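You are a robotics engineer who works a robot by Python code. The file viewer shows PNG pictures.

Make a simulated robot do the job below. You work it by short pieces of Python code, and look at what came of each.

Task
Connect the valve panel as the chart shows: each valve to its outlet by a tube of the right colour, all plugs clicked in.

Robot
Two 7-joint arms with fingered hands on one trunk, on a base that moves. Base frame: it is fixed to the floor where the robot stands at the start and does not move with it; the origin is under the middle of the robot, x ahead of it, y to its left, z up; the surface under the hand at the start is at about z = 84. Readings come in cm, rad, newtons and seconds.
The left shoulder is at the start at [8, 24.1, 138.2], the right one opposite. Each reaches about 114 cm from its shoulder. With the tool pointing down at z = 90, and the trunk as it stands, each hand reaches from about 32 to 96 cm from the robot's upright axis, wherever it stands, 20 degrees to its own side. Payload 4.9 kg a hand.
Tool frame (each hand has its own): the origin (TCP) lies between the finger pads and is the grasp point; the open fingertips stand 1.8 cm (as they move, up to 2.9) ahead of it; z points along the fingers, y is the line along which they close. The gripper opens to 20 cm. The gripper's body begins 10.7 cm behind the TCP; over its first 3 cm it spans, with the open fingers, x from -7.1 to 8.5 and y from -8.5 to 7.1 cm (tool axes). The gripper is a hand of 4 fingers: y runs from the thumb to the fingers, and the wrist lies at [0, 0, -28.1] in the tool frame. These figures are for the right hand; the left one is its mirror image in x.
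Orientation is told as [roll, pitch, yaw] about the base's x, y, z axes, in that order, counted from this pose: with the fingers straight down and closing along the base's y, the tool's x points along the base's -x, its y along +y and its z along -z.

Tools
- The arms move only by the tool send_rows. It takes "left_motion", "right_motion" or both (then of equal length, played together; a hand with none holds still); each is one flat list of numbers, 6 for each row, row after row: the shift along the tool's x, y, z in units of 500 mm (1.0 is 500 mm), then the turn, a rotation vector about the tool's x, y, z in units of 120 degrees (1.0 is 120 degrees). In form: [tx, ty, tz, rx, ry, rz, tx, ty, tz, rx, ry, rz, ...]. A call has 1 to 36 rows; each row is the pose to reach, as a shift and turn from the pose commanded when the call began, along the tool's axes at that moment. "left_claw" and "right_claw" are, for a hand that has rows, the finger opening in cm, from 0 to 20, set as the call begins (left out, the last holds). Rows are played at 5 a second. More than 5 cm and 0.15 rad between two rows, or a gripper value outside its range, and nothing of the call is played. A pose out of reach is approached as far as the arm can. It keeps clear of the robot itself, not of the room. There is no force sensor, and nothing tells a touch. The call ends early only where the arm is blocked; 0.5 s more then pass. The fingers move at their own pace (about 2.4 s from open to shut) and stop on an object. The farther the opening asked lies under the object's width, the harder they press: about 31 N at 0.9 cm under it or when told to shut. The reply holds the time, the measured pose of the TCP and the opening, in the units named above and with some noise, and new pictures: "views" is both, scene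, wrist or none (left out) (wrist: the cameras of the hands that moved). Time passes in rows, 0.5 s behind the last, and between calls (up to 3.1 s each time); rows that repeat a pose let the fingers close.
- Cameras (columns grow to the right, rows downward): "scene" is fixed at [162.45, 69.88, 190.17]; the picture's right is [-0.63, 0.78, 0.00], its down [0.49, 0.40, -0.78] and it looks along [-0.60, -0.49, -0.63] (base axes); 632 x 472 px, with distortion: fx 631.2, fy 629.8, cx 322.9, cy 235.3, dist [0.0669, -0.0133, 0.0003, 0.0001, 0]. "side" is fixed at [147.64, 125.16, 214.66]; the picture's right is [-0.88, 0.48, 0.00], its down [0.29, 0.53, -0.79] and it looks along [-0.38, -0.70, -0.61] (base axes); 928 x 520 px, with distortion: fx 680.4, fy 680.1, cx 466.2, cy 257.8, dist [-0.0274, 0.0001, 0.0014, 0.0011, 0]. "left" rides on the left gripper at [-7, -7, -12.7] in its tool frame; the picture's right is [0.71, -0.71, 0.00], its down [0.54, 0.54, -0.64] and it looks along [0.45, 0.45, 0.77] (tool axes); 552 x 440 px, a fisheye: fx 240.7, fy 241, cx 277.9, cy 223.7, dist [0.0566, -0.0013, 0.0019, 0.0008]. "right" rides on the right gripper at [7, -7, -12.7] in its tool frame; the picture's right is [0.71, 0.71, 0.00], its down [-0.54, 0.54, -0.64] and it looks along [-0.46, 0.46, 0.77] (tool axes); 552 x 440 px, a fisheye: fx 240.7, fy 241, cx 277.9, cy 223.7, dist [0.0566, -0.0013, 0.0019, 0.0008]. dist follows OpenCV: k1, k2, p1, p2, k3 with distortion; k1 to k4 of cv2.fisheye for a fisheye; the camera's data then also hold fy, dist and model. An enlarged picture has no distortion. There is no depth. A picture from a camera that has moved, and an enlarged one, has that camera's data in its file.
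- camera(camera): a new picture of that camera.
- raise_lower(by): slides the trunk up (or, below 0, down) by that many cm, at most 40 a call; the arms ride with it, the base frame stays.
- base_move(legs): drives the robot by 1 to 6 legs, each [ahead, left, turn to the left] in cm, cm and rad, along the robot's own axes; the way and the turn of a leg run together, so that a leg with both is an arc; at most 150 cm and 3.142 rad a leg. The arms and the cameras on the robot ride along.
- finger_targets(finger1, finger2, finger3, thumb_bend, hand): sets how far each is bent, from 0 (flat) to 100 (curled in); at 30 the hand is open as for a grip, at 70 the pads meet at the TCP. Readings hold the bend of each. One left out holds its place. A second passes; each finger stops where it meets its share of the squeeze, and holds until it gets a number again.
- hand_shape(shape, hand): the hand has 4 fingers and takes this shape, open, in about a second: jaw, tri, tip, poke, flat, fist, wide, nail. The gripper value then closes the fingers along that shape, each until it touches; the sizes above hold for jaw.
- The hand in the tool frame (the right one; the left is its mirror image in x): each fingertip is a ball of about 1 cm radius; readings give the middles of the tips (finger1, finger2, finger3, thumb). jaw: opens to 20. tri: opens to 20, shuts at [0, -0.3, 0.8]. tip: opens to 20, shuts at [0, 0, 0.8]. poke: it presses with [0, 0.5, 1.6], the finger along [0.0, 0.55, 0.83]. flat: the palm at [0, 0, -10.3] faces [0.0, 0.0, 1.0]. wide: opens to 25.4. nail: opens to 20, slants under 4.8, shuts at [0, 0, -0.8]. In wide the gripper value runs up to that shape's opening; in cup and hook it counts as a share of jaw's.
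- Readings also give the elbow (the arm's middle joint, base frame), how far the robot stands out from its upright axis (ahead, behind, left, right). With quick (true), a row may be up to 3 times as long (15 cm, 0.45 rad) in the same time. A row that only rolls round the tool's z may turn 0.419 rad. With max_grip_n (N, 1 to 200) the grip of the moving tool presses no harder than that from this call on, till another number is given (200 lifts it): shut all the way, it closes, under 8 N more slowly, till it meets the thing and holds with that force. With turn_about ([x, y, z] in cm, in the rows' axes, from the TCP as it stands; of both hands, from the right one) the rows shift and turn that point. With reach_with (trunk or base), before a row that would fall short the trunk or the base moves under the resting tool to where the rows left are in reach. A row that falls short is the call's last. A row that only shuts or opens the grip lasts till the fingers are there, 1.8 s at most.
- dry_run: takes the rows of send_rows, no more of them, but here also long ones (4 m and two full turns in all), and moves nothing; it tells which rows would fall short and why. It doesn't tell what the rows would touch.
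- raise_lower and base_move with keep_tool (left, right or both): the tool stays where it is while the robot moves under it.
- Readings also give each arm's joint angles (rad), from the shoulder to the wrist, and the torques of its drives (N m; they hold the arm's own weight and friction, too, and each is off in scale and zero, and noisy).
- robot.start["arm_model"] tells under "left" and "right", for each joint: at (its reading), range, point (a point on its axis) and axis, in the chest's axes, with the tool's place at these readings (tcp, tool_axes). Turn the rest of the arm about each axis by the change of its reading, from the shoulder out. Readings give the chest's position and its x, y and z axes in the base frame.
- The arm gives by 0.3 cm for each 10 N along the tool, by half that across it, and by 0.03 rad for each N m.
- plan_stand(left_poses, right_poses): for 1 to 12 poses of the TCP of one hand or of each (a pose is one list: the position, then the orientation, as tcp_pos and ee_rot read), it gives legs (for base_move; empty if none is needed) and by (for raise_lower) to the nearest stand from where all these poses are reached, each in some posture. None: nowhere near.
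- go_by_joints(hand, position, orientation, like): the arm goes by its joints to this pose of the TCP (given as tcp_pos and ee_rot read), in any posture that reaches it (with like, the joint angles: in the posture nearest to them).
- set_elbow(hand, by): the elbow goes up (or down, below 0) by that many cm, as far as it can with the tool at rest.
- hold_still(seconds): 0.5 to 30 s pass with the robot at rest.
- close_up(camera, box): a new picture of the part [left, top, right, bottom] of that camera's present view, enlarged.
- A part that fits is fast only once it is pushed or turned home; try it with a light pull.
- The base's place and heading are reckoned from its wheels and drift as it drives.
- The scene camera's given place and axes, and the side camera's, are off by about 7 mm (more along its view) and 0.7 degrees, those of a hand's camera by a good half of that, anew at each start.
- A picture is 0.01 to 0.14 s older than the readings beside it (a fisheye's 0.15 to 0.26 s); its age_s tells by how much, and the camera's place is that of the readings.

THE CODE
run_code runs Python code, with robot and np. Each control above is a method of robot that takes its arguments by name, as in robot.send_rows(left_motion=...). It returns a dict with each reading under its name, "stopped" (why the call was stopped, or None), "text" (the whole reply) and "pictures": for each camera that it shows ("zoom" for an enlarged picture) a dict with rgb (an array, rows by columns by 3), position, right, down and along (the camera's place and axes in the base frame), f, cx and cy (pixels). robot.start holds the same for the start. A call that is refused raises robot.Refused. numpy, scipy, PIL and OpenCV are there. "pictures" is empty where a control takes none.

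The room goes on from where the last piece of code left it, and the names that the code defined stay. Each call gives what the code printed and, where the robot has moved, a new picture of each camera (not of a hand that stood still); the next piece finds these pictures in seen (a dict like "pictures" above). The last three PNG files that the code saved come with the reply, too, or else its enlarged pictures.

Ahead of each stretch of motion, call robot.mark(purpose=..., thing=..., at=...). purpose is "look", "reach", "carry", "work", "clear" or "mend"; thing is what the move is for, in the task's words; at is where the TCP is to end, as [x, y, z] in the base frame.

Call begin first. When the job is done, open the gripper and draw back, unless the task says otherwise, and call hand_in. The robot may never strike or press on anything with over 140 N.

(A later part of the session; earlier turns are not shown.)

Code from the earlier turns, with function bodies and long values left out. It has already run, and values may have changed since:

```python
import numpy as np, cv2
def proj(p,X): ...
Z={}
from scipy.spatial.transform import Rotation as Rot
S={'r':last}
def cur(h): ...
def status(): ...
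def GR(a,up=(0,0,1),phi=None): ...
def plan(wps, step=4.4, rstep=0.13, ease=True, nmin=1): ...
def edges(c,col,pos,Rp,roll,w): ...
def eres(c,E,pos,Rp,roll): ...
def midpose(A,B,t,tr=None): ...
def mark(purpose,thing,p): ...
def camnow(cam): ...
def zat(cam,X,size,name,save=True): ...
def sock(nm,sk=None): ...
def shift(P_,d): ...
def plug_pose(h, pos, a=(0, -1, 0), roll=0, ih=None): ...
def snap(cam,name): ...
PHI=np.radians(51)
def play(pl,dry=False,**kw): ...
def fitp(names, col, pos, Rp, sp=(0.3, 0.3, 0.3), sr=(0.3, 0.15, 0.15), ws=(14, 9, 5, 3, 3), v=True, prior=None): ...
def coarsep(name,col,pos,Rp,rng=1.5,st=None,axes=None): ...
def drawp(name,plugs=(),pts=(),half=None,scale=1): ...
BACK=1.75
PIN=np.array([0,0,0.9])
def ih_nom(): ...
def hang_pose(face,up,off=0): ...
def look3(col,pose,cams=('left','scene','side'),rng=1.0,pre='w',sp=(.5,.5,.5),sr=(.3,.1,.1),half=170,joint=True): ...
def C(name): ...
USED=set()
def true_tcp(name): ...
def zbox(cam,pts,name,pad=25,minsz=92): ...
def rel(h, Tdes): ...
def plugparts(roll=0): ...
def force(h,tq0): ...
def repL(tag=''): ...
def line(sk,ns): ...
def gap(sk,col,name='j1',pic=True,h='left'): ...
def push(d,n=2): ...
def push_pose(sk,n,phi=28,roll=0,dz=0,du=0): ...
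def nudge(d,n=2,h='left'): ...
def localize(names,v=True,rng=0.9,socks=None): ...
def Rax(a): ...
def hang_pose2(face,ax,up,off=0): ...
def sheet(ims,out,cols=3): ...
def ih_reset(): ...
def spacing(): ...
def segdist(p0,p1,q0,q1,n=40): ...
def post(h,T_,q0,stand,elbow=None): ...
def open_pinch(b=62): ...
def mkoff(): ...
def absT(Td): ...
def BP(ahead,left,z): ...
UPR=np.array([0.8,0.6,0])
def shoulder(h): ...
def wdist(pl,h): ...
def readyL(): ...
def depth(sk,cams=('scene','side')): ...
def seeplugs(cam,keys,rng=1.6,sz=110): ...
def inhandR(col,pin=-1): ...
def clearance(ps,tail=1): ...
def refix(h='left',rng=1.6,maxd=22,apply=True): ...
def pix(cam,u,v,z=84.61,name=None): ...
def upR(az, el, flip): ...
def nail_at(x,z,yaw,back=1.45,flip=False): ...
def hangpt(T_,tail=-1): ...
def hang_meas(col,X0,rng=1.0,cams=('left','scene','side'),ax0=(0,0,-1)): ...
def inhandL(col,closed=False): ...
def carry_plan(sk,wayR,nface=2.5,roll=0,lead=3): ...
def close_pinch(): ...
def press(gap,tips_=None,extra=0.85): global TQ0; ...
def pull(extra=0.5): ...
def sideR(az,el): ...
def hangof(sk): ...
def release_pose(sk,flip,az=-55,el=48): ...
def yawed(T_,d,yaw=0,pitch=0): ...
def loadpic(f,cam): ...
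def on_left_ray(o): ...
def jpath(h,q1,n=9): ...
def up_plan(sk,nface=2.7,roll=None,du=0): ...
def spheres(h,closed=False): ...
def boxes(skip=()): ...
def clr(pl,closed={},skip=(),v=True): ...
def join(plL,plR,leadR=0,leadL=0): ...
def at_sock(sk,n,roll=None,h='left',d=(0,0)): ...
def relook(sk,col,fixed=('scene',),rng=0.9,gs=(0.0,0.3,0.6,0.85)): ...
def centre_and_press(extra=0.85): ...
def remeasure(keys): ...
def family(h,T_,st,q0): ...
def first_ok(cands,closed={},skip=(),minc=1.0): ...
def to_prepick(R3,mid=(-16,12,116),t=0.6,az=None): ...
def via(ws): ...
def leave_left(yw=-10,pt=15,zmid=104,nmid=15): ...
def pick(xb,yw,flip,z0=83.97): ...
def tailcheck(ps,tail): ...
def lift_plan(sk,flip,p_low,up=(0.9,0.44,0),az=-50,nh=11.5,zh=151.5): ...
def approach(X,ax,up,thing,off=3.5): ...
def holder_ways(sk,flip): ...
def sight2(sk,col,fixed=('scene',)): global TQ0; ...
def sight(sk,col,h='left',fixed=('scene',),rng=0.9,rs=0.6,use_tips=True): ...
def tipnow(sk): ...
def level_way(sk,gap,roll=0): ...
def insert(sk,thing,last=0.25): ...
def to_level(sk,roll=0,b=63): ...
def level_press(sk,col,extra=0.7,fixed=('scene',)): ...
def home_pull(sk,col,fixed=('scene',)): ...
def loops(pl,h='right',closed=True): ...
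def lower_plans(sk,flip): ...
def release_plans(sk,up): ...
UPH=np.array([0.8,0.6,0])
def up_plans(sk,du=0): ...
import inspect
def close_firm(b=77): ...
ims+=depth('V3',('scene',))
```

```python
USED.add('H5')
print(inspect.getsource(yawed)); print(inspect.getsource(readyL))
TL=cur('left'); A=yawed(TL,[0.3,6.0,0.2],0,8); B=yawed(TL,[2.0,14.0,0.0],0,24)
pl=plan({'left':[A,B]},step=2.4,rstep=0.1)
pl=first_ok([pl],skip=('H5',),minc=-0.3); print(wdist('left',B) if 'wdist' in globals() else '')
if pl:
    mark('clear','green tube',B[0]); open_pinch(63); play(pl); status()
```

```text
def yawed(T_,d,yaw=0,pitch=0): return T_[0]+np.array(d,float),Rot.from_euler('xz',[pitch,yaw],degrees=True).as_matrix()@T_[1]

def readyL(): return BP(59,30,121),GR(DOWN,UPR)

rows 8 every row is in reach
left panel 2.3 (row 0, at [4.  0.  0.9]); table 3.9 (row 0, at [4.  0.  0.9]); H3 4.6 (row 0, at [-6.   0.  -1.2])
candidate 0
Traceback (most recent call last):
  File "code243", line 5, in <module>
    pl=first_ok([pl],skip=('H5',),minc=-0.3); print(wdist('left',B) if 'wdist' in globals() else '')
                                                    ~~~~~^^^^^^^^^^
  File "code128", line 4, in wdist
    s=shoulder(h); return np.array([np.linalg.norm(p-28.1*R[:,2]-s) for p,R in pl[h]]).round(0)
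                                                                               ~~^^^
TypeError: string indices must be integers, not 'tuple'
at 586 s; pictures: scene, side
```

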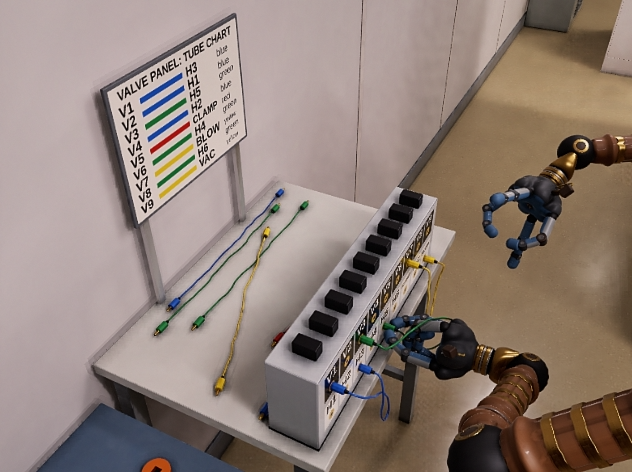

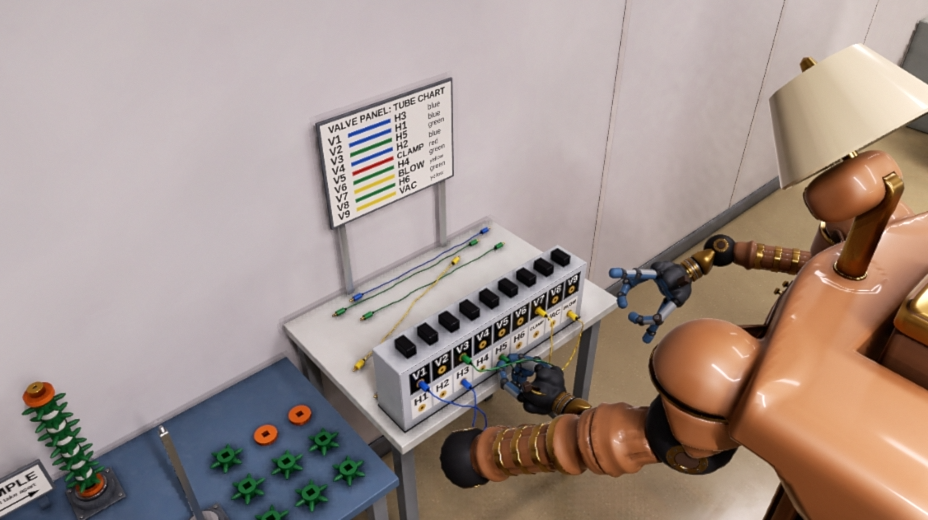

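```python
w=wdist(pl,'left'); print(w, B[1][:,2])
if w.min()>=34:
    mark('clear','green tube',B[0]); open_pinch(63); play(pl); status()
```

```text
[61. 59. 56. 54. 52. 50. 48. 47.] [ 0.   -0.89 -0.45]
bend [63.0, 100.0, 63.0, 92.0] spacing 5.56
t 589.6 base [-0.16 70.35] -90.0 chest z 138.26
left tcp [ 2.38 17.24 88.77] err [-0.04 -0.03 -0.1 ] [-0.18  0.03 -0.05] elbow [ 42.09  33.19 109.6 ] q [ 0.64  0.94 -2.33  2.19 -0.43 -1.77 -1.33] bend [63.0, 100.0, 63.0, 92.0]
right tcp [-27.25  16.9   99.83] err [-0.25 -0.1  -0.17] [ 0.03 -0.    0.04] elbow [-65.12  64.48 118.74] q [ 1.72  1.16 -1.93  2.08  2.   -0.8   0.39] bend [0.0, 70.0, 0.0, 59.0]
at 590 s; pictures: scene, left, side
```

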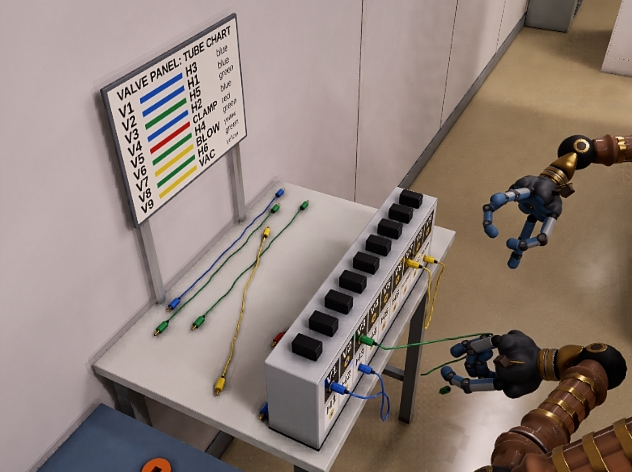

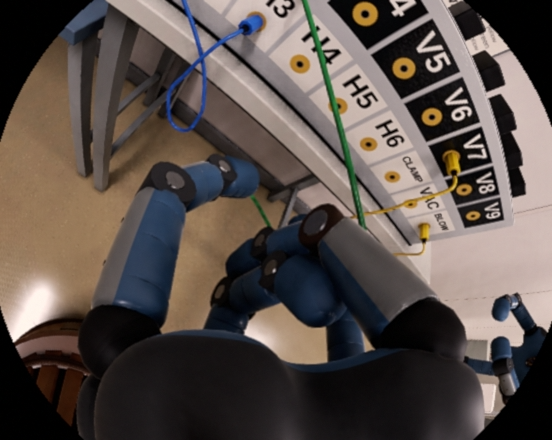

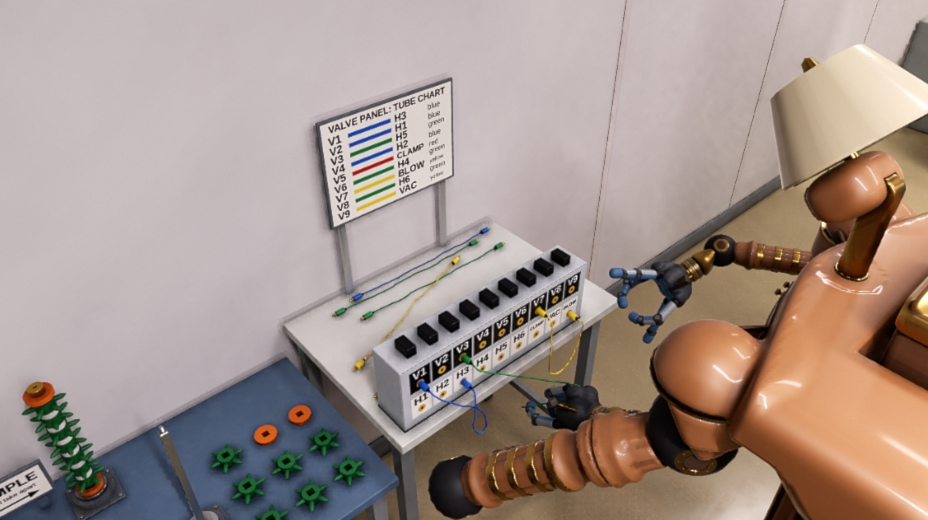

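```python
USED.discard('H5')
ims=depth('V3',('scene','side'))
P=cur('left')[0]
zat('scene',P+[0,3,0],150,'a1',0); zat('side',P+[0,3,0],170,'a2',0); zat('right',P+[0,6,2],200,'a3',0); snap('right','r0')
sheet([Z['a1']['rgb'],Z['a3']['rgb'],Z['a2']['rgb'],Z['r0']['rgb']],'b',2); sheet(ims,'a',2)
```

```text
V3 ['scene gap 0.04 ax [0.1 1. ] n77', 'side gap 0.07 ax [-0.4 -0.8] n49']
at 601 s; pictures: b.png, a.png
```

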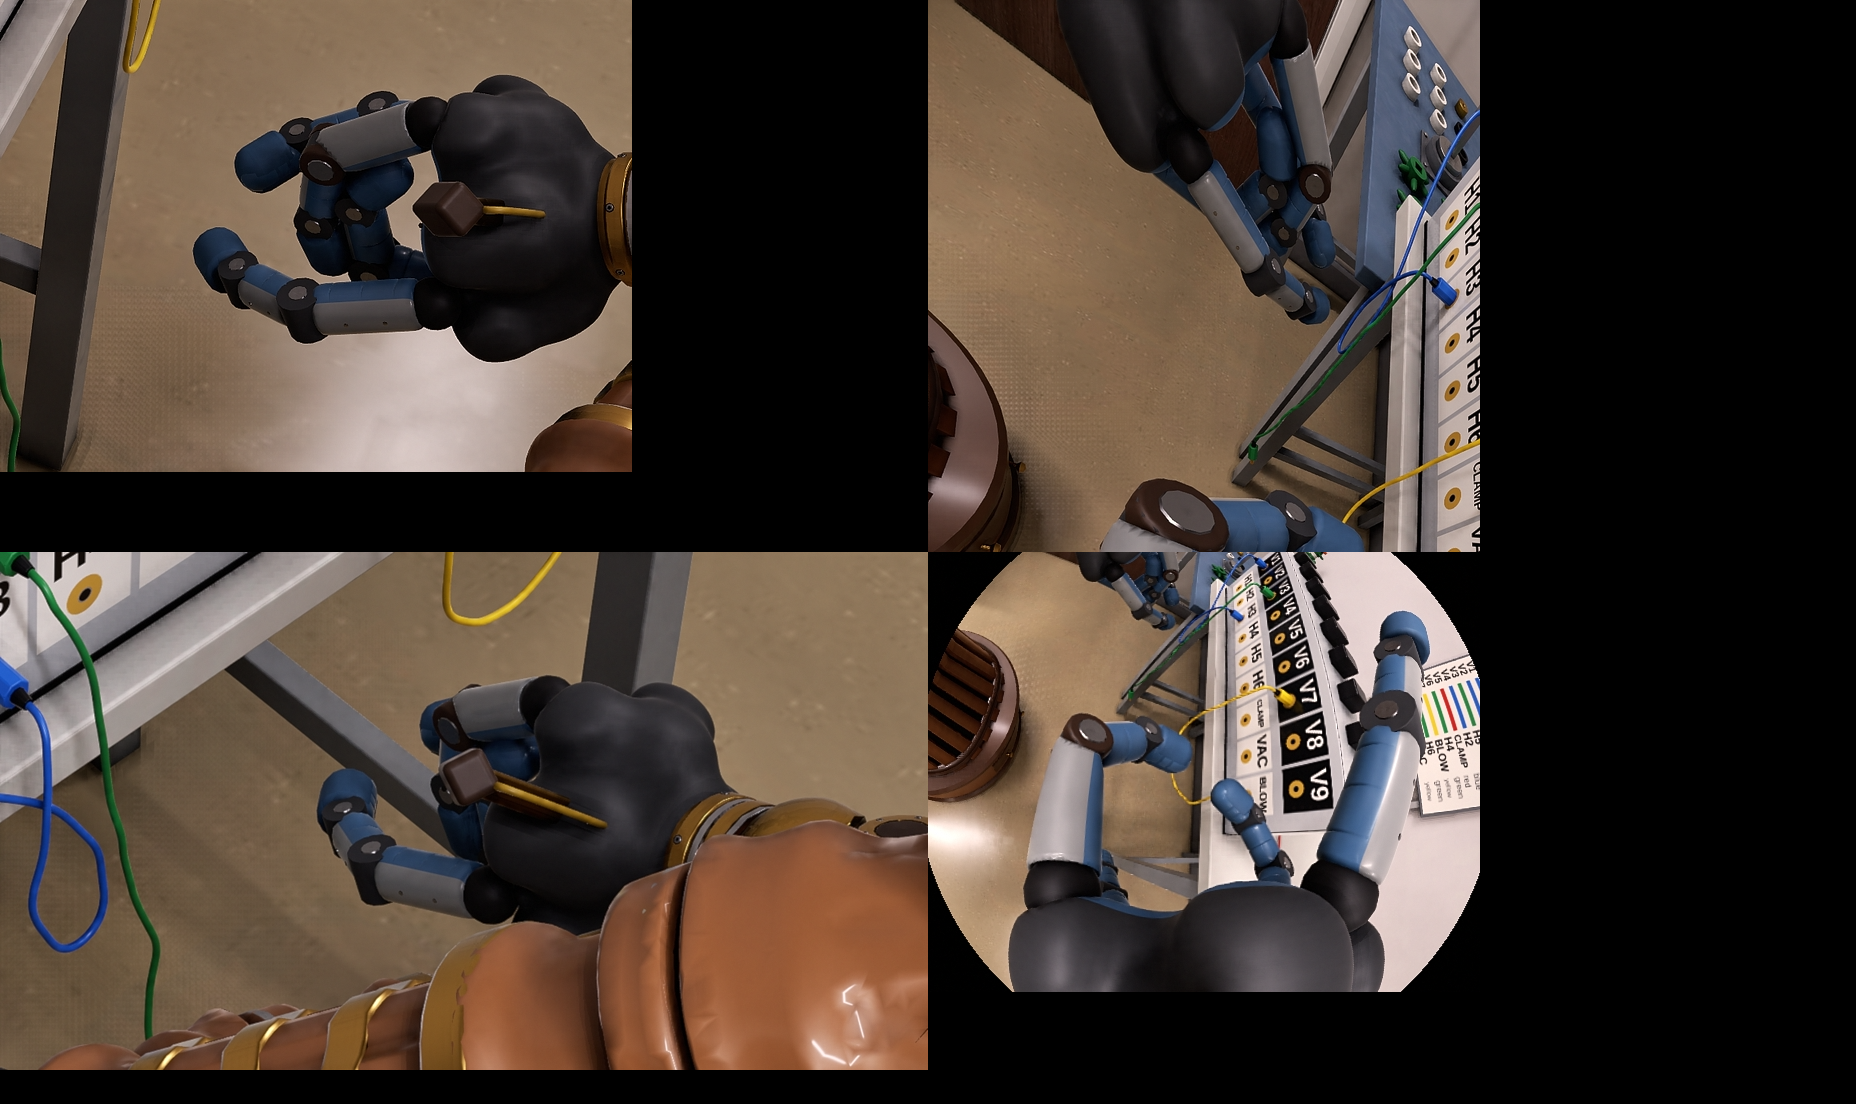

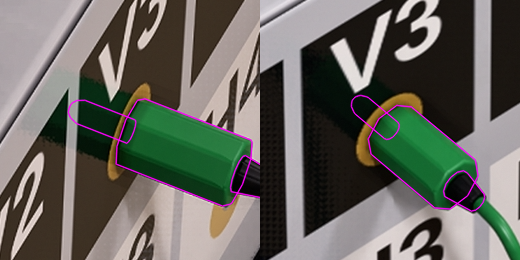

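```python
print(np.degrees(PHI), PIN, BACK, UPR, UPH)
snap('scene','s0'); snap('side','d0'); snap('left','l0'); sheet([Z['s0']['rgb'],Z['d0']['rgb'],Z['l0']['rgb']],'a',2)
```

```text
51.0 [0.  0.  0.9] 1.75 [0.8 0.6 0. ] [0.8 0.6 0. ]
at 603 s; pictures: a.png
```

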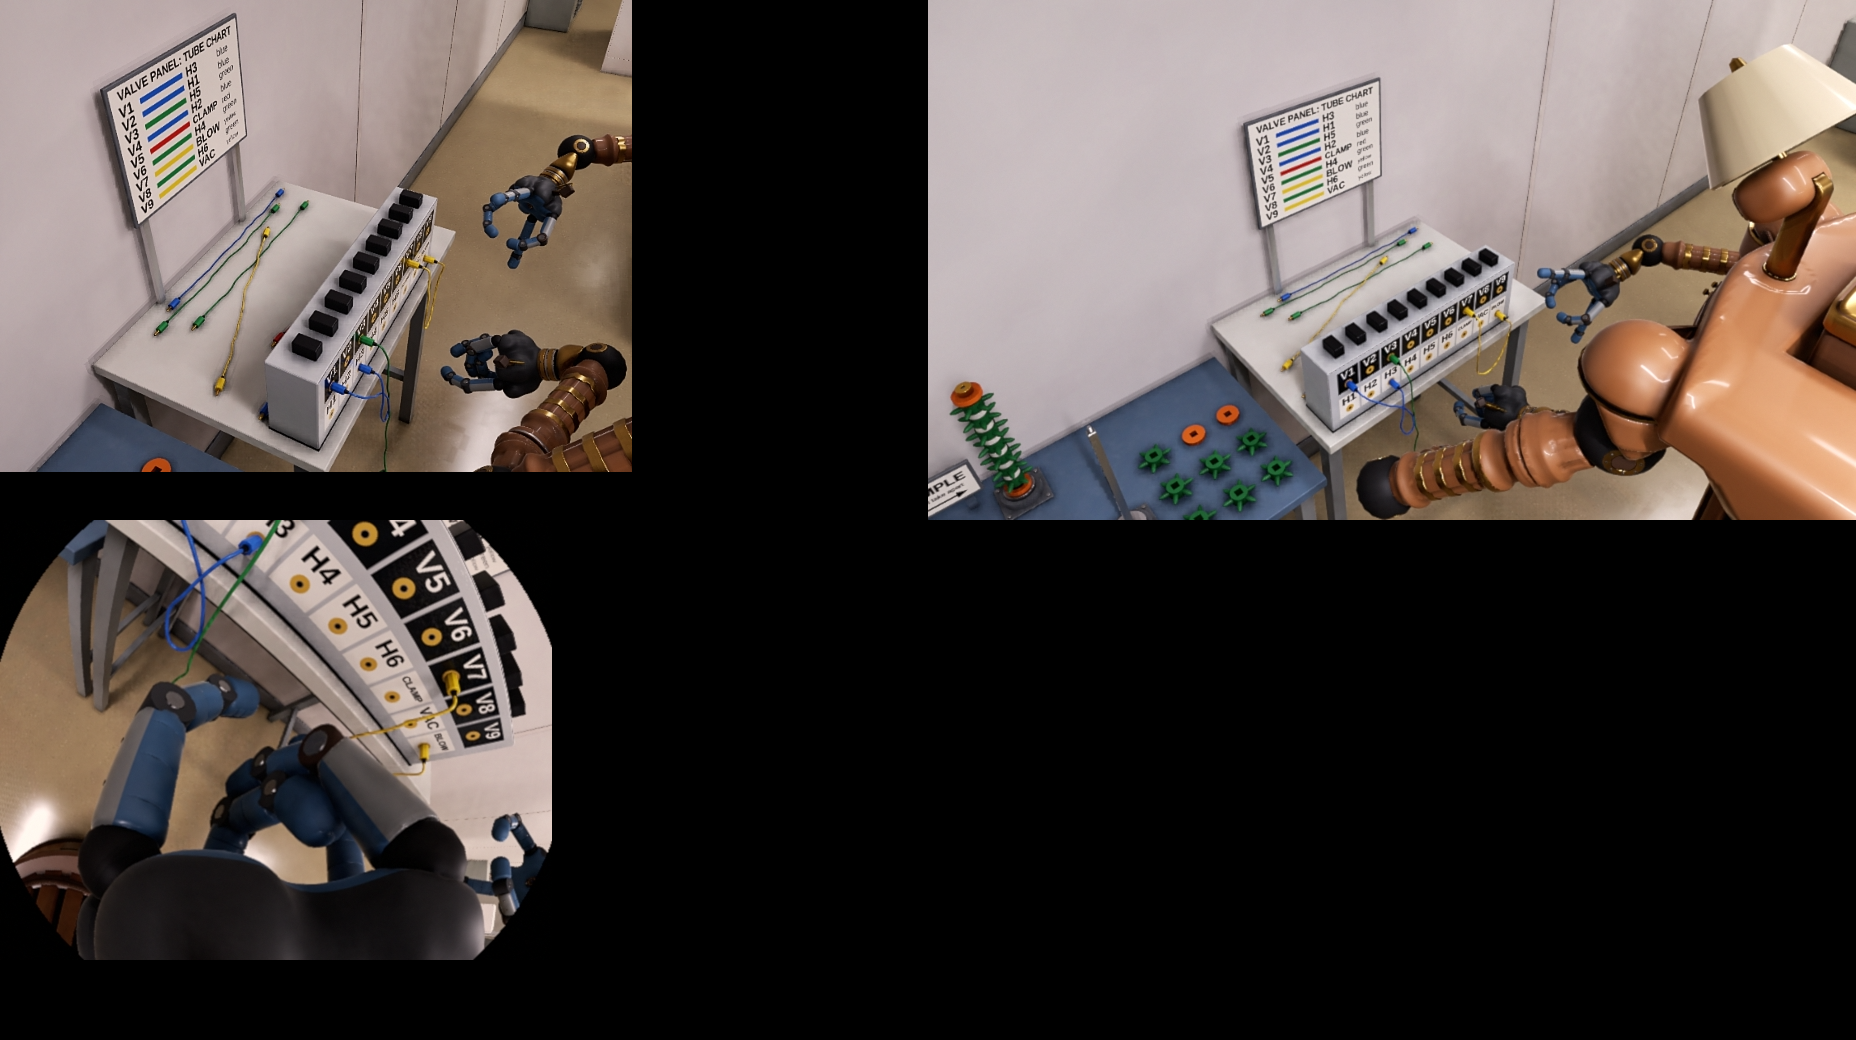

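```python
HG=sock('V3')+[-1,6,-48.7]
zat('right',HG,92,'wright',0); c=C('wright')
u0=np.array([[203,142]],float)
cn=camnow('right'); print(proj(cn,HG))
o=look3('g',(HG,Rax([0,0,-1])),cams=('right',),rng=4)
d=o['wright'][0]-c['position']; d/=np.linalg.norm(d); X=c['position']+d*((48.85-c['position'][2])/d[2]); print('X',X,'ray',d, 'axis',o['wright'][1][:,0])
for up in ((-0.8,0.6,0),(-0.6,0.8,0),(-0.95,0.3,0)):
    Th=hang_pose(X,up,7.5); T0=cur('left')
    W=(np.array([2,18,72.]),midpose(T0,Th,0.55)[1])
    pl=plan({'left':[W,Th]},rstep=0.14); rv=sum(Rot.from_matrix(a[1].T@b[1]).as_rotvec() for a,b in zip(pl['left'][:-1],pl['left'][1:]))
    print(up,'turn in tool',np.degrees(rv).round(0)); pl['right']=[cur('right')]*len(pl['left']); clr(pl); pl.pop('right'); play(pl,dry=True)
print([l for l in S['r']['text'].split('\n') if 'allow' in l])
```

```text
[[208.63 139.39]]
['wright'] [11.7   6.28 48.7 ] axis [-0.02  0.   -1.  ] d [0.   0.02 0.  ] [-0.5 -0.1  1.4] ['13/36']
X [11.6   6.33 48.85] ray [ 0.55 -0.25 -0.8 ] axis [-0.02  0.   -1.  ]
(-0.8, 0.6, 0) turn in tool [-57.  16. 136.]
left table 10.1 (row 12, at [-7.3  0.  -4.5]); H3 12.7 (row 5, at [-6.   0.  -1.2]); panel 13.9 (row 8, at [-6.   0.  -1.2])
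right panel 11.5 (row 0, at [ 0.   6.3 -4.6]); blocks 13.7 (row 0, at [ 0.   6.3 -4.6]); H9 14.4 (row 0, at [ 0.   4.5 -2.4])
hands 18.8 (row 13)
rows 21 left hand would fall short: row 18, 19, 20, 21 (row 18: joint 3, 7 at its end (1 is at the shoulder); short by 1.3 cm and 0.07 rad; the last pose is in reach with the trunk moved by -10.0 cm; with reach_with the robot looks for a place from which the rows are 
(-0.6, 0.8, 0) turn in tool [-42.  17. 150.]
left table 10.4 (row 10, at [-6.   0.  -1.2]); H3 12.7 (row 5, at [-6.   0.  -1.2]); panel 13.9 (row 9, at [-6.   0.  -1.2])
right panel 11.5 (row 0, at [ 0.   6.3 -4.6]); blocks 13.7 (row 0, at [ 0.   6.3 -4.6]); H9 14.4 (row 0, at [ 0.   4.5 -2.4])
hands 21.9 (row 0)
rows 22 left hand would fall short: row 19, 20, 21, 22 (row 19: joint 3, 7 at its end (1 is at the shoulder); short by 1.6 cm and 0.087 rad; another posture of the arm reaches the last pose; with reach_with the robot looks for a place from which the rows are in reach)
(-0.95, 0.3, 0) turn in tool [-73.  14. 117.]
left table 7.4 (row 12, at [ -7.   -7.  -12.7]); panel 11.4 (row 11, at [ -7.   -7.  -12.7]); H3 12.8 (row 4, at [-6.   0.  -1.2])
right panel 11.5 (row 0, at [ 0.   6.3 -4.6]); blocks 13.7 (row 0, at [ 0.   6.3 -4.6]); H9 14.4 (row 0, at [ 0.   4.5 -2.4])
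hands 15.2 (row 12)
rows 19 left hand would fall short: row 16, 17, 18, 19 (row 16: joint 3, 7 at its end (1 is at the shoulder); short by 1.8 cm and 0.087 rad; the last pose is in reach with the trunk moved by -20.0 cm; with reach_with the robot looks for a place from which the rows are
["left joints allow a turn about the tool's z of: [2.443, -4.887]"]
at 603 s; pictures: scene, side, a.png
```

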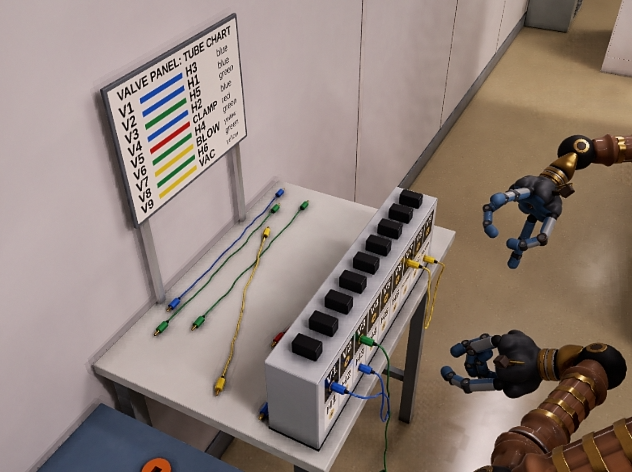

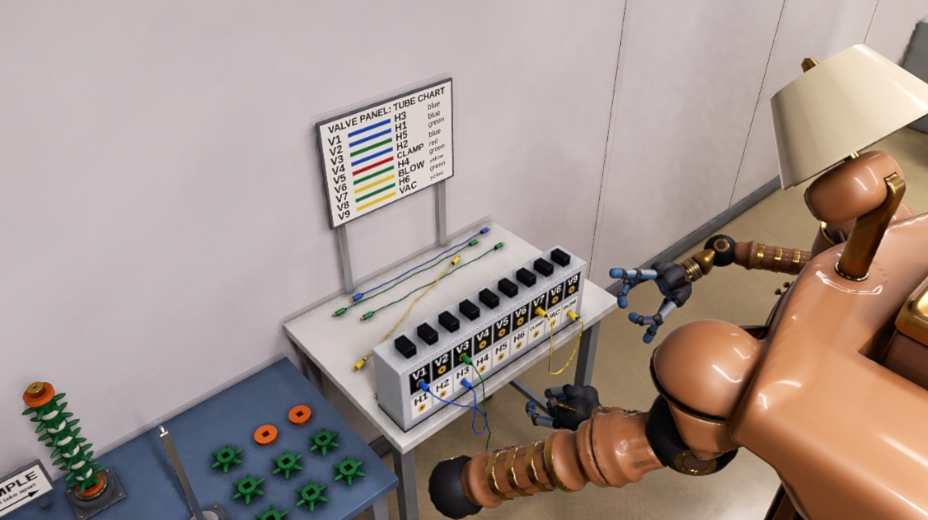

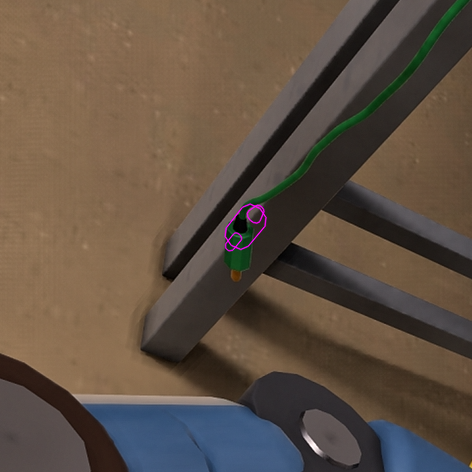

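```python
def fit_tilt(ns,col,X,rng=2.0,tilts=(0,18,36)):
    best=[]
    for t in tilts:
        for az in (range(0,360,45) if t else (0,)):
            a=np.array([np.sin(np.radians(t))*np.cos(np.radians(az)),np.sin(np.radians(t))*np.sin(np.radians(az)),-np.cos(np.radians(t))])
            p=np.array(X,float)
            for n in ns: p,_=coarsep(n,col,p,Rax(a),rng=rng)
            p,R_=fitp(ns,col,p,Rax(a),sp=(.3,.3,.3),sr=(.3,.15,.15),ws=(7,4,3,3),v=False)
            sc=sum((np.abs(eres(C(n),E,p,R_,0))<1.3).sum() if len(E) else 0 for n in ns for E in [edges(C(n),col,p,R_,0,3)[0]])
            best.append((sc,p,R_))
    best.sort(key=lambda b:-b[0])
    for b in best[:4]: print(b[0],b[1],b[2][:,0])
    return best[0][1:]
f=fit_tilt(['wright'],'g',X)
im=drawp('wright',[f],half=80); sheet([cv2.resize(im,None,fx=4,fy=4,interpolation=cv2.INTER_CUBIC)],'a',1)
```

```text
41 [10.41  5.92 48.17] [-0.27 -0.32 -0.91]
40 [10.43  5.9  48.17] [-0.31 -0.33 -0.89]
26 [10.22  5.86 48.05] [-0.03 -0.33 -0.94]
25 [10.23  5.83 48.06] [-0.02 -0.35 -0.94]
at 603 s; pictures: a.png
```

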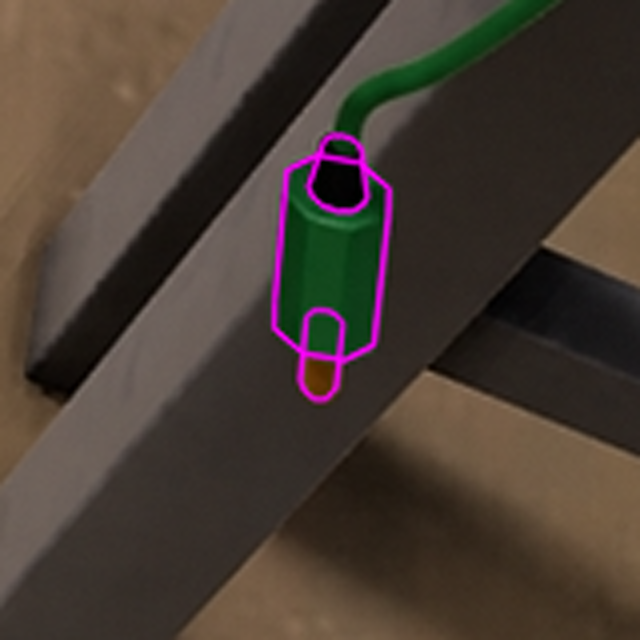

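```python
def cordclr(pl,A,B,h='left',closed=False):
    Sx,Sr=spheres(h,closed); W=np.array([Sx@R.T+p for p,R in pl[h]]); Cc=np.linspace(np.array(A,float),np.array(B,float),40)
    d=(np.linalg.norm(W[:,:,None]-Cc[None,None],axis=3).min(2)-Sr).min(1); print('to cord',d.round(1)); return d.min()
X=f[0]+[-0.3,0.15,0.45]; ax=np.array([-0.27,-0.32,-0.91]); UPH=np.array([0.8,0.6,0])
Th=hang_pose2(X,ax,UPH,4.5); T0=cur('left')
pl=plan({'left':[(np.array([13,19,74.]),midpose(T0,Th,0.55)[1]),(Th[0]+[3,3,5],midpose(T0,Th,0.97)[1]),Th]},rstep=0.14)
cordclr(pl,[12.8,8,95],[11.5,7.5,52]); loops(pl,'left',False); print(wdist(pl,'left'))
pl=first_ok([pl])
if pl: mark('mend','green tube',Th[0]); open_pinch(59); play(pl); status()
```

```text
to cord [ 9.4  9.4  9.6  9.8 10.1 10.4  9.8  9.   8.2  7.6  7.   6.6  6.4  6.3  6.2  6.2  6.2  6.4  6.6  6.5  5.   5. ]
left to tubes [(2.3, 'V1', 16), (11.6, 'V7', 0)]
[46. 46. 45. 45. 45. 45. 45. 46. 48. 50. 52. 55. 58. 61. 64. 68. 72. 76. 81. 86. 90. 91.]
rows 22 left hand would fall short: row 21, 22 (row 21: the arm is stretched; short by 3.6 cm and 0.052 rad; the last pose is in reach with the trunk moved by -15.0 cm; with reach_with the robot looks for a place from which the rows are in reach)
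at 603 s; pictures: scene, side
```

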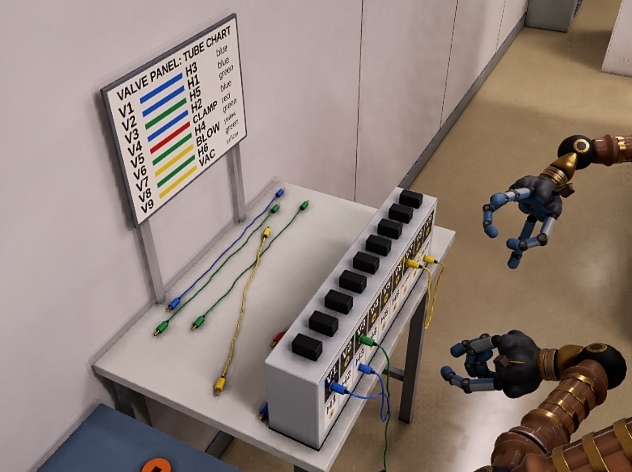

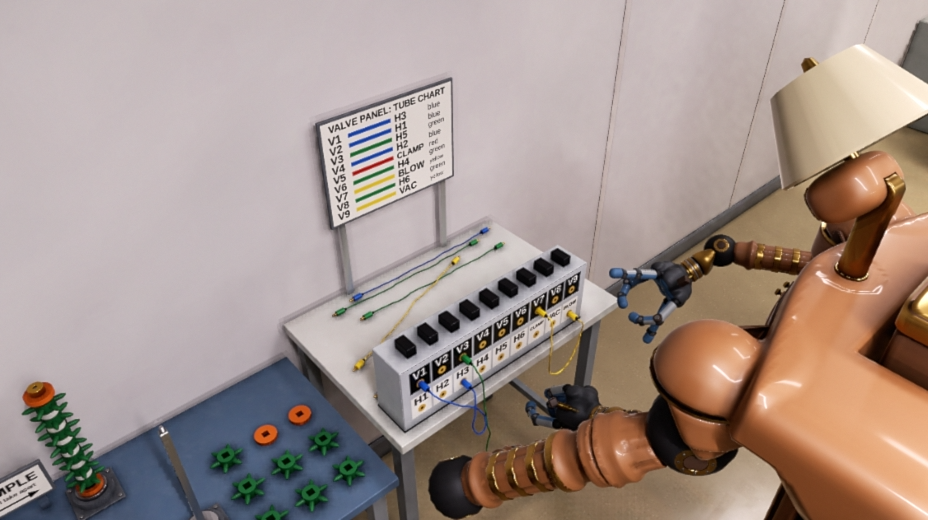

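```python
for up in ((0.1,1,0),(-0.15,1,0),(-0.35,1,0)):
    Th=hang_pose2(X,ax,up,4.5); Tg=hang_pose2(X,ax,up,0); T0=cur('left'); Mid=(0,GR([-0.25,-0.75,-0.6],(1,0.2,0)))
    pl=plan({'left':[(np.array([7,17,72.]),Mid[1]),(Th[0]+[0,3,4],midpose(Mid,Th,0.92)[1]),Th]},rstep=0.145)
    cordclr(pl,[12.8,8,95],[11.5,7.5,52]); loops(pl,'left',False); full={'left':pl['left']+[Tg]}; print(wdist(full,'left'))
    if first_ok([full]): UPH=np.array(up,float); print('ok',up); break
```

```text
to cord [9.4 9.3 9.3 9.3 9.4 8.6 7.8 7.1 6.5 6.1 5.8 5.7 5.7 5.7 5.  4.8 4.4 4.2 4.2 4.5 4.4 4.5 4.7 4.9 5.1 5.2 4.6 4.9]
left to tubes [(3.4, 'V1', 17), (11.3, 'V7', 0)]
[46. 45. 44. 44. 44. 45. 47. 49. 52. 55. 58. 61. 64. 67. 70. 71. 73. 73. 74. 75. 75. 76. 77. 78. 79. 81. 84. 85. 84.]
rows 29 every row is in reach
left table 9.6 (row 14, at [ 6.   0.  -1.2]); H3 10.8 (row 8, at [ 0.  -4.5 -5. ]); legL 13.1 (row 28, at [ 6.   0.  -1.2])
candidate 0
ok (0.1, 1, 0)
at 603 s; pictures: scene, side
```

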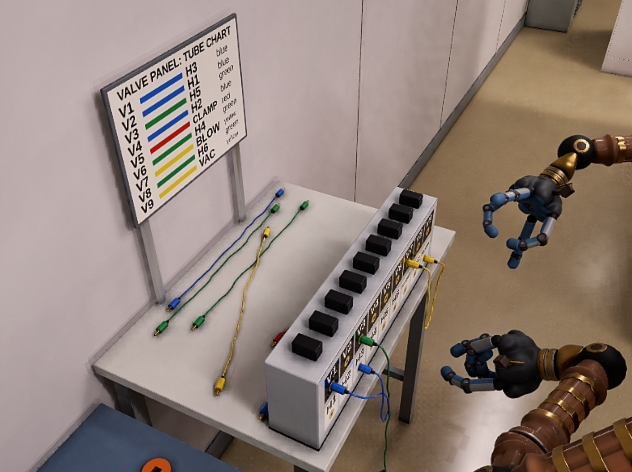

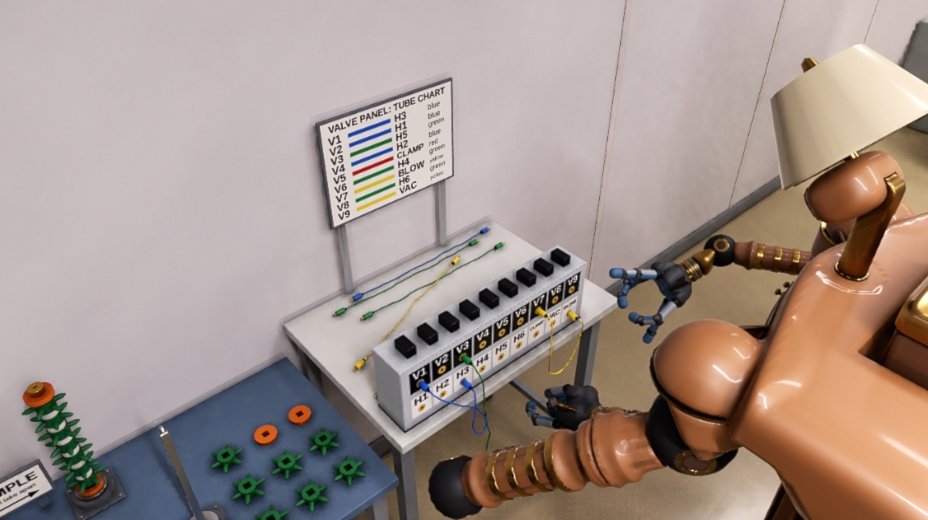

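```python
mark('mend','green tube',Th[0]); open_pinch(59); play(pl); status()
```

```text
bend [59.0, 100.0, 59.0, 93.0] spacing 7.51
t 611.2 base [-0.16 70.33] -90.0 chest z 138.21
left tcp [10.47 11.56 48.95] err [-0.29 -0.15 -0.04] [-0.03 -0.32 -0.3 ] elbow [25.35 55.58 94.16] q [ 0.81  0.13 -1.55  0.59  0.76  0.7  -0.04] bend [59.0, 100.0, 59.0, 93.0]
right tcp [-27.23  16.87  99.83] err [-0.23 -0.13 -0.17] [ 0.03 -0.    0.04] elbow [-64.92  64.61 119.  ] q [ 1.72  1.16 -1.93  2.08  2.   -0.8   0.39] bend [0.0, 70.0, 0.0, 59.0]
at 611 s; pictures: scene, left, side
```

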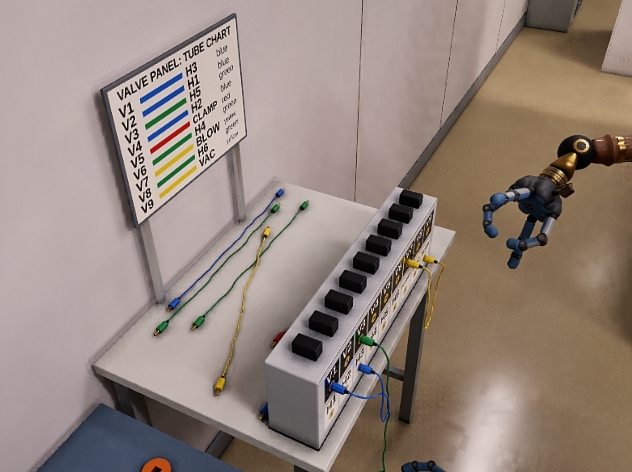

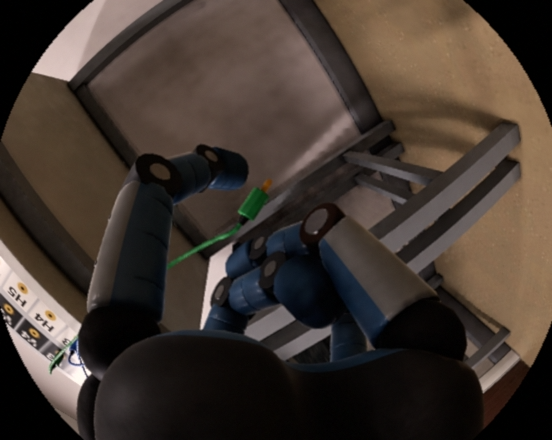

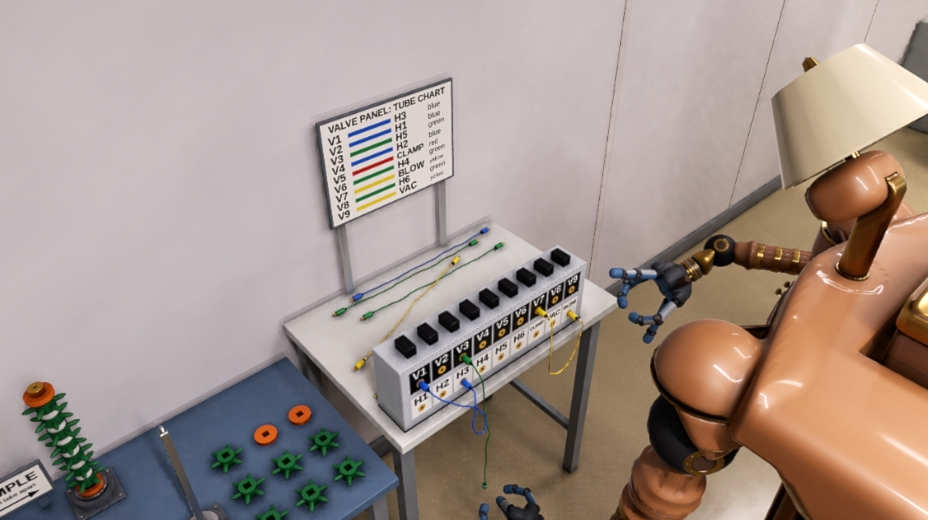

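```python
o=look3('g',(X,Rax(ax)),cams=('left','right'),rng=2.0); X2=on_left_ray(o); print(X2,o['wleft'][1][:,0],o['wright'][1][:,0]); snap('left','l0'); sheet([Z['l0']['rgb']],'b',1)
```

```text
['wleft'] [10.23  5.52 49.17] axis [-0.27 -0.32 -0.91] d [ 0.08 -0.1  -0.57] [ 6.9 -0.  -0.1] ['150/165']
['wright'] [10.22  5.77 48.8 ] axis [-0.26 -0.33 -0.91] d [-0.05 -0.03 -0.01] [ 1.5  0.3 -0.3] ['42/44']
tri [10.08  5.88 49.13] [0.06 0.06]
[10.13  5.89 49.16] [-0.27 -0.32 -0.91] [-0.26 -0.33 -0.91]
at 611 s; pictures: a.png, b.png
```

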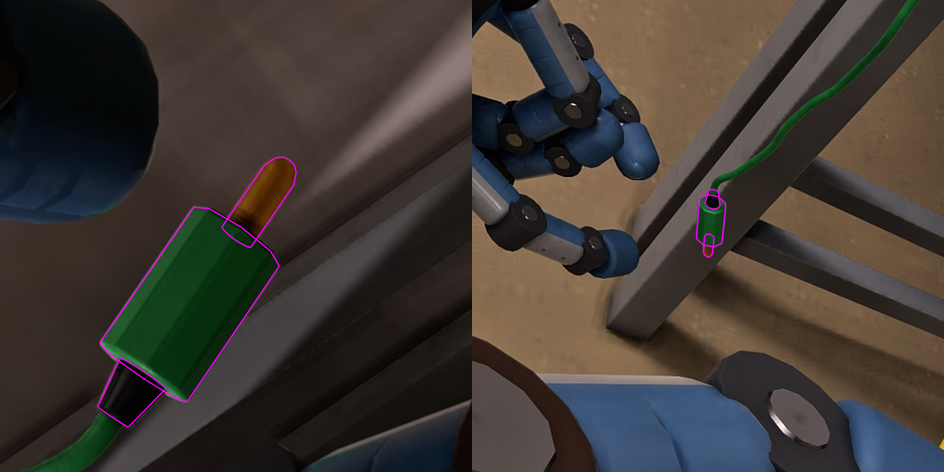

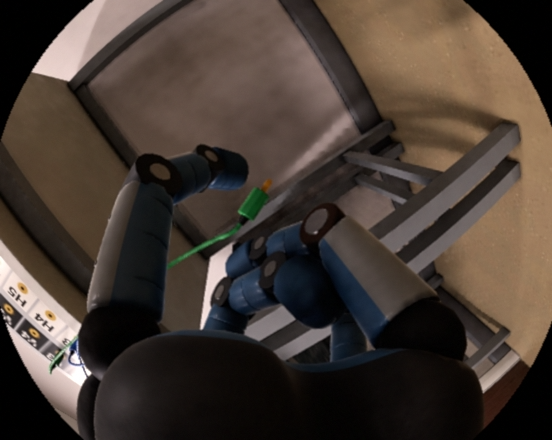

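```python
X=0.6*X2+0.4*o['wleft'][0]; ax=o['wleft'][1][:,0]
approach(X+[0.25,0.1,0.05],ax,UPH,'green tube',off=1.8)
```

```text
rows 4 every row is in reach
left legL 12.7 (row 3, at [ 6.   0.  -1.2]); table 22.0 (row 3, at [ 0.   5.5 -5. ]); blue 23.3 (row 3, at [ 7.3  0.  -4.5])
candidate 0
t 612.4 base [-0.16 70.33] -90.0 chest z 138.21
left tcp [10.78  7.15 50.95] err [-0.27 -0.09 -0.14] [-0.04 -0.23 -0.3 ] elbow [26.28 54.01 94.74] q [ 0.75  0.17 -1.47  0.65  0.8   0.62 -0.08] bend [59.0, 100.0, 59.0, 93.0]
right tcp [-27.24  16.89  99.84] err [-0.24 -0.11 -0.16] [ 0.03 -0.    0.04] elbow [-64.92  64.61 119.  ] q [ 1.72  1.16 -1.93  2.08  2.   -0.8   0.38] bend [0.0, 70.0, 0.0, 59.0]
at 612 s; pictures: scene, left, side
```

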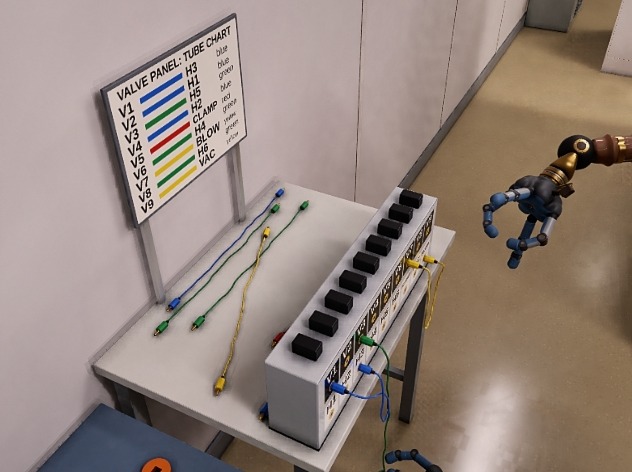

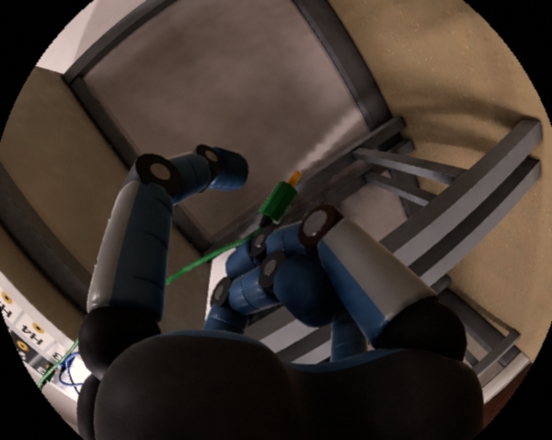

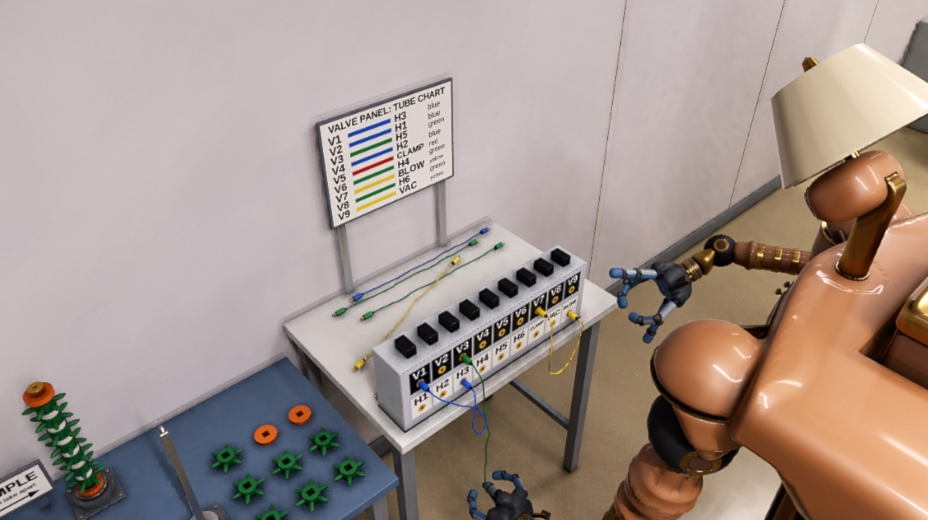

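```python
im=inhandL('g'); print(ih_nom()['p']); print(np.array(S['r']['left_fingertips'])[[0,2]]); zat('right',X,92,'a3',0); sheet([im,Z['a3']['rgb']],'a',2)
ih_reset(); ROLL=-3; AXS=np.array([0,-1.,0])
def over_plan(sk,uV,nface=2.6):
    Tg=cur('left'); Tp=plug_pose('left',sock(sk)+[0,nface,0],roll=ROLL)
    Mid=(np.zeros(3),GR([0,-0.6,-0.8],(1,0.15,0)))
    W=[(np.array([uV+5,14,66.]),midpose(Tg,Mid,0.6)[1]),(np.array([uV+9,15.5,86.]),midpose(Mid,Tp,0.2)[1]),(np.array([uV+3,14,103.]),midpose(Mid,Tp,0.85)[1]),(np.array([Tp[0][0]+2,12,100.]),Tp[1]),shift(Tp,[0,3,0.8]),Tp]
    return plan({'left':W},rstep=0.14)
pl=over_plan('H5',sock('V3')[0]); print(wdist(pl,'left')); loops(pl,'left',True)
pl2=dict(pl,right=[cur('right')]*len(pl['left'])); clr(pl2,{'left':True})
pl=first_ok([pl],{'left':True})
```

```text
left face from pinch (ax,left,up) [ 1.63 -0.11 -0.09] axis left/up deg [-0. -1.]
edges 191
[ 0.   -1.36  2.  ]
[[-3.76 -0.05  0.78]
 [ 3.75  0.01  0.78]]
[83. 81. 79. 77. 75. 73. 71. 69. 67. 64. 61. 59. 56. 53. 51. 48. 46. 43. 41. 39. 37. 36. 35. 36. 37. 40. 43. 46. 49. 53. 54.]
left to tubes [(2.6, 'V1', 6), (4.1, 'V7', 30)]
left panel 3.4 (row 30, at [ 0.  -4.5 -5. ]); table 4.4 (row 30, at [1.5 0.  0.9]); blocks 7.2 (row 30, at [ -7.   -7.  -12.7])
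right panel 11.5 (row 0, at [ 0.   6.3 -4.6]); blocks 13.7 (row 0, at [ 0.   6.3 -4.6]); H9 14.4 (row 0, at [ 0.   4.5 -2.4])
hands 15.1 (row 27)
rows 31 every row is in reach
left panel 3.4 (row 30, at [ 0.  -4.5 -5. ]); table 4.4 (row 30, at [1.5 0.  0.9]); blocks 7.2 (row 30, at [ -7.   -7.  -12.7])
candidate 0
at 612 s; pictures: scene, side, a.png
```

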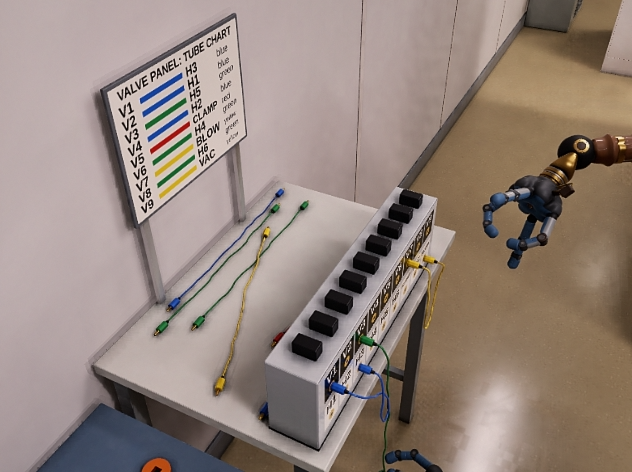

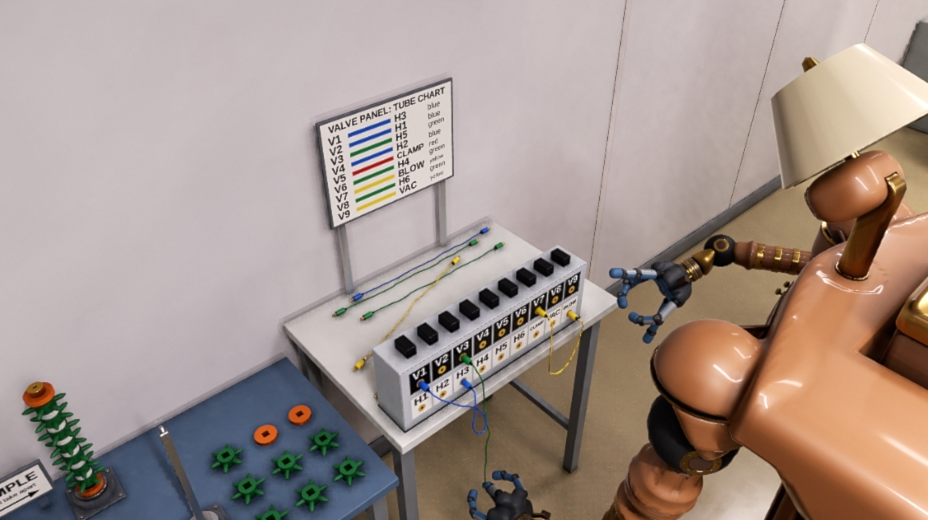

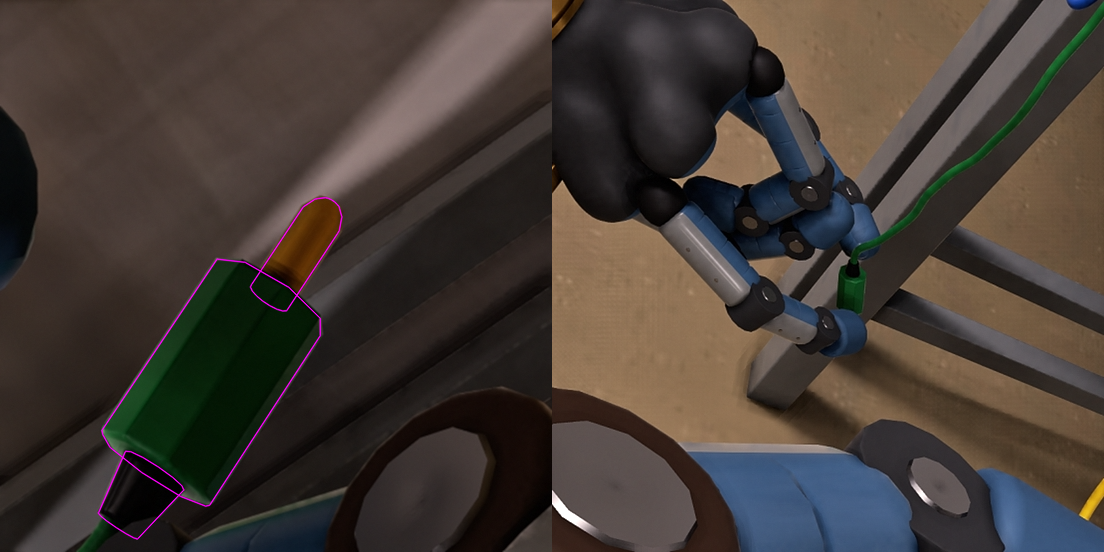

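```python
if close_pinch():
    mark('carry','green tube',pl['left'][-1][0]); play(pl); status()
```

```text
bend [67.0, 100.0, 67.0, 92.0] spacing 3.23
t 620.9 base [-0.16 70.33] -90.0 chest z 138.5
left tcp [-0.35  4.94 89.99] err [-0.3  -0.23  0.05] [ 0.15 -0.09 -0.14] elbow [ 33.17  19.22 134.41] q [ 0.28  1.53 -2.2   1.98  0.57 -1.32 -1.09] bend [67.0, 100.0, 67.0, 92.0]
right tcp [-27.22  16.91  99.85] err [-0.22 -0.09 -0.15] [ 0.03 -0.    0.04] elbow [-64.68  64.99 119.3 ] q [ 1.72  1.16 -1.94  2.08  2.   -0.8   0.38] bend [0.0, 70.0, 0.0, 59.0]
at 621 s; pictures: scene, left, side
```

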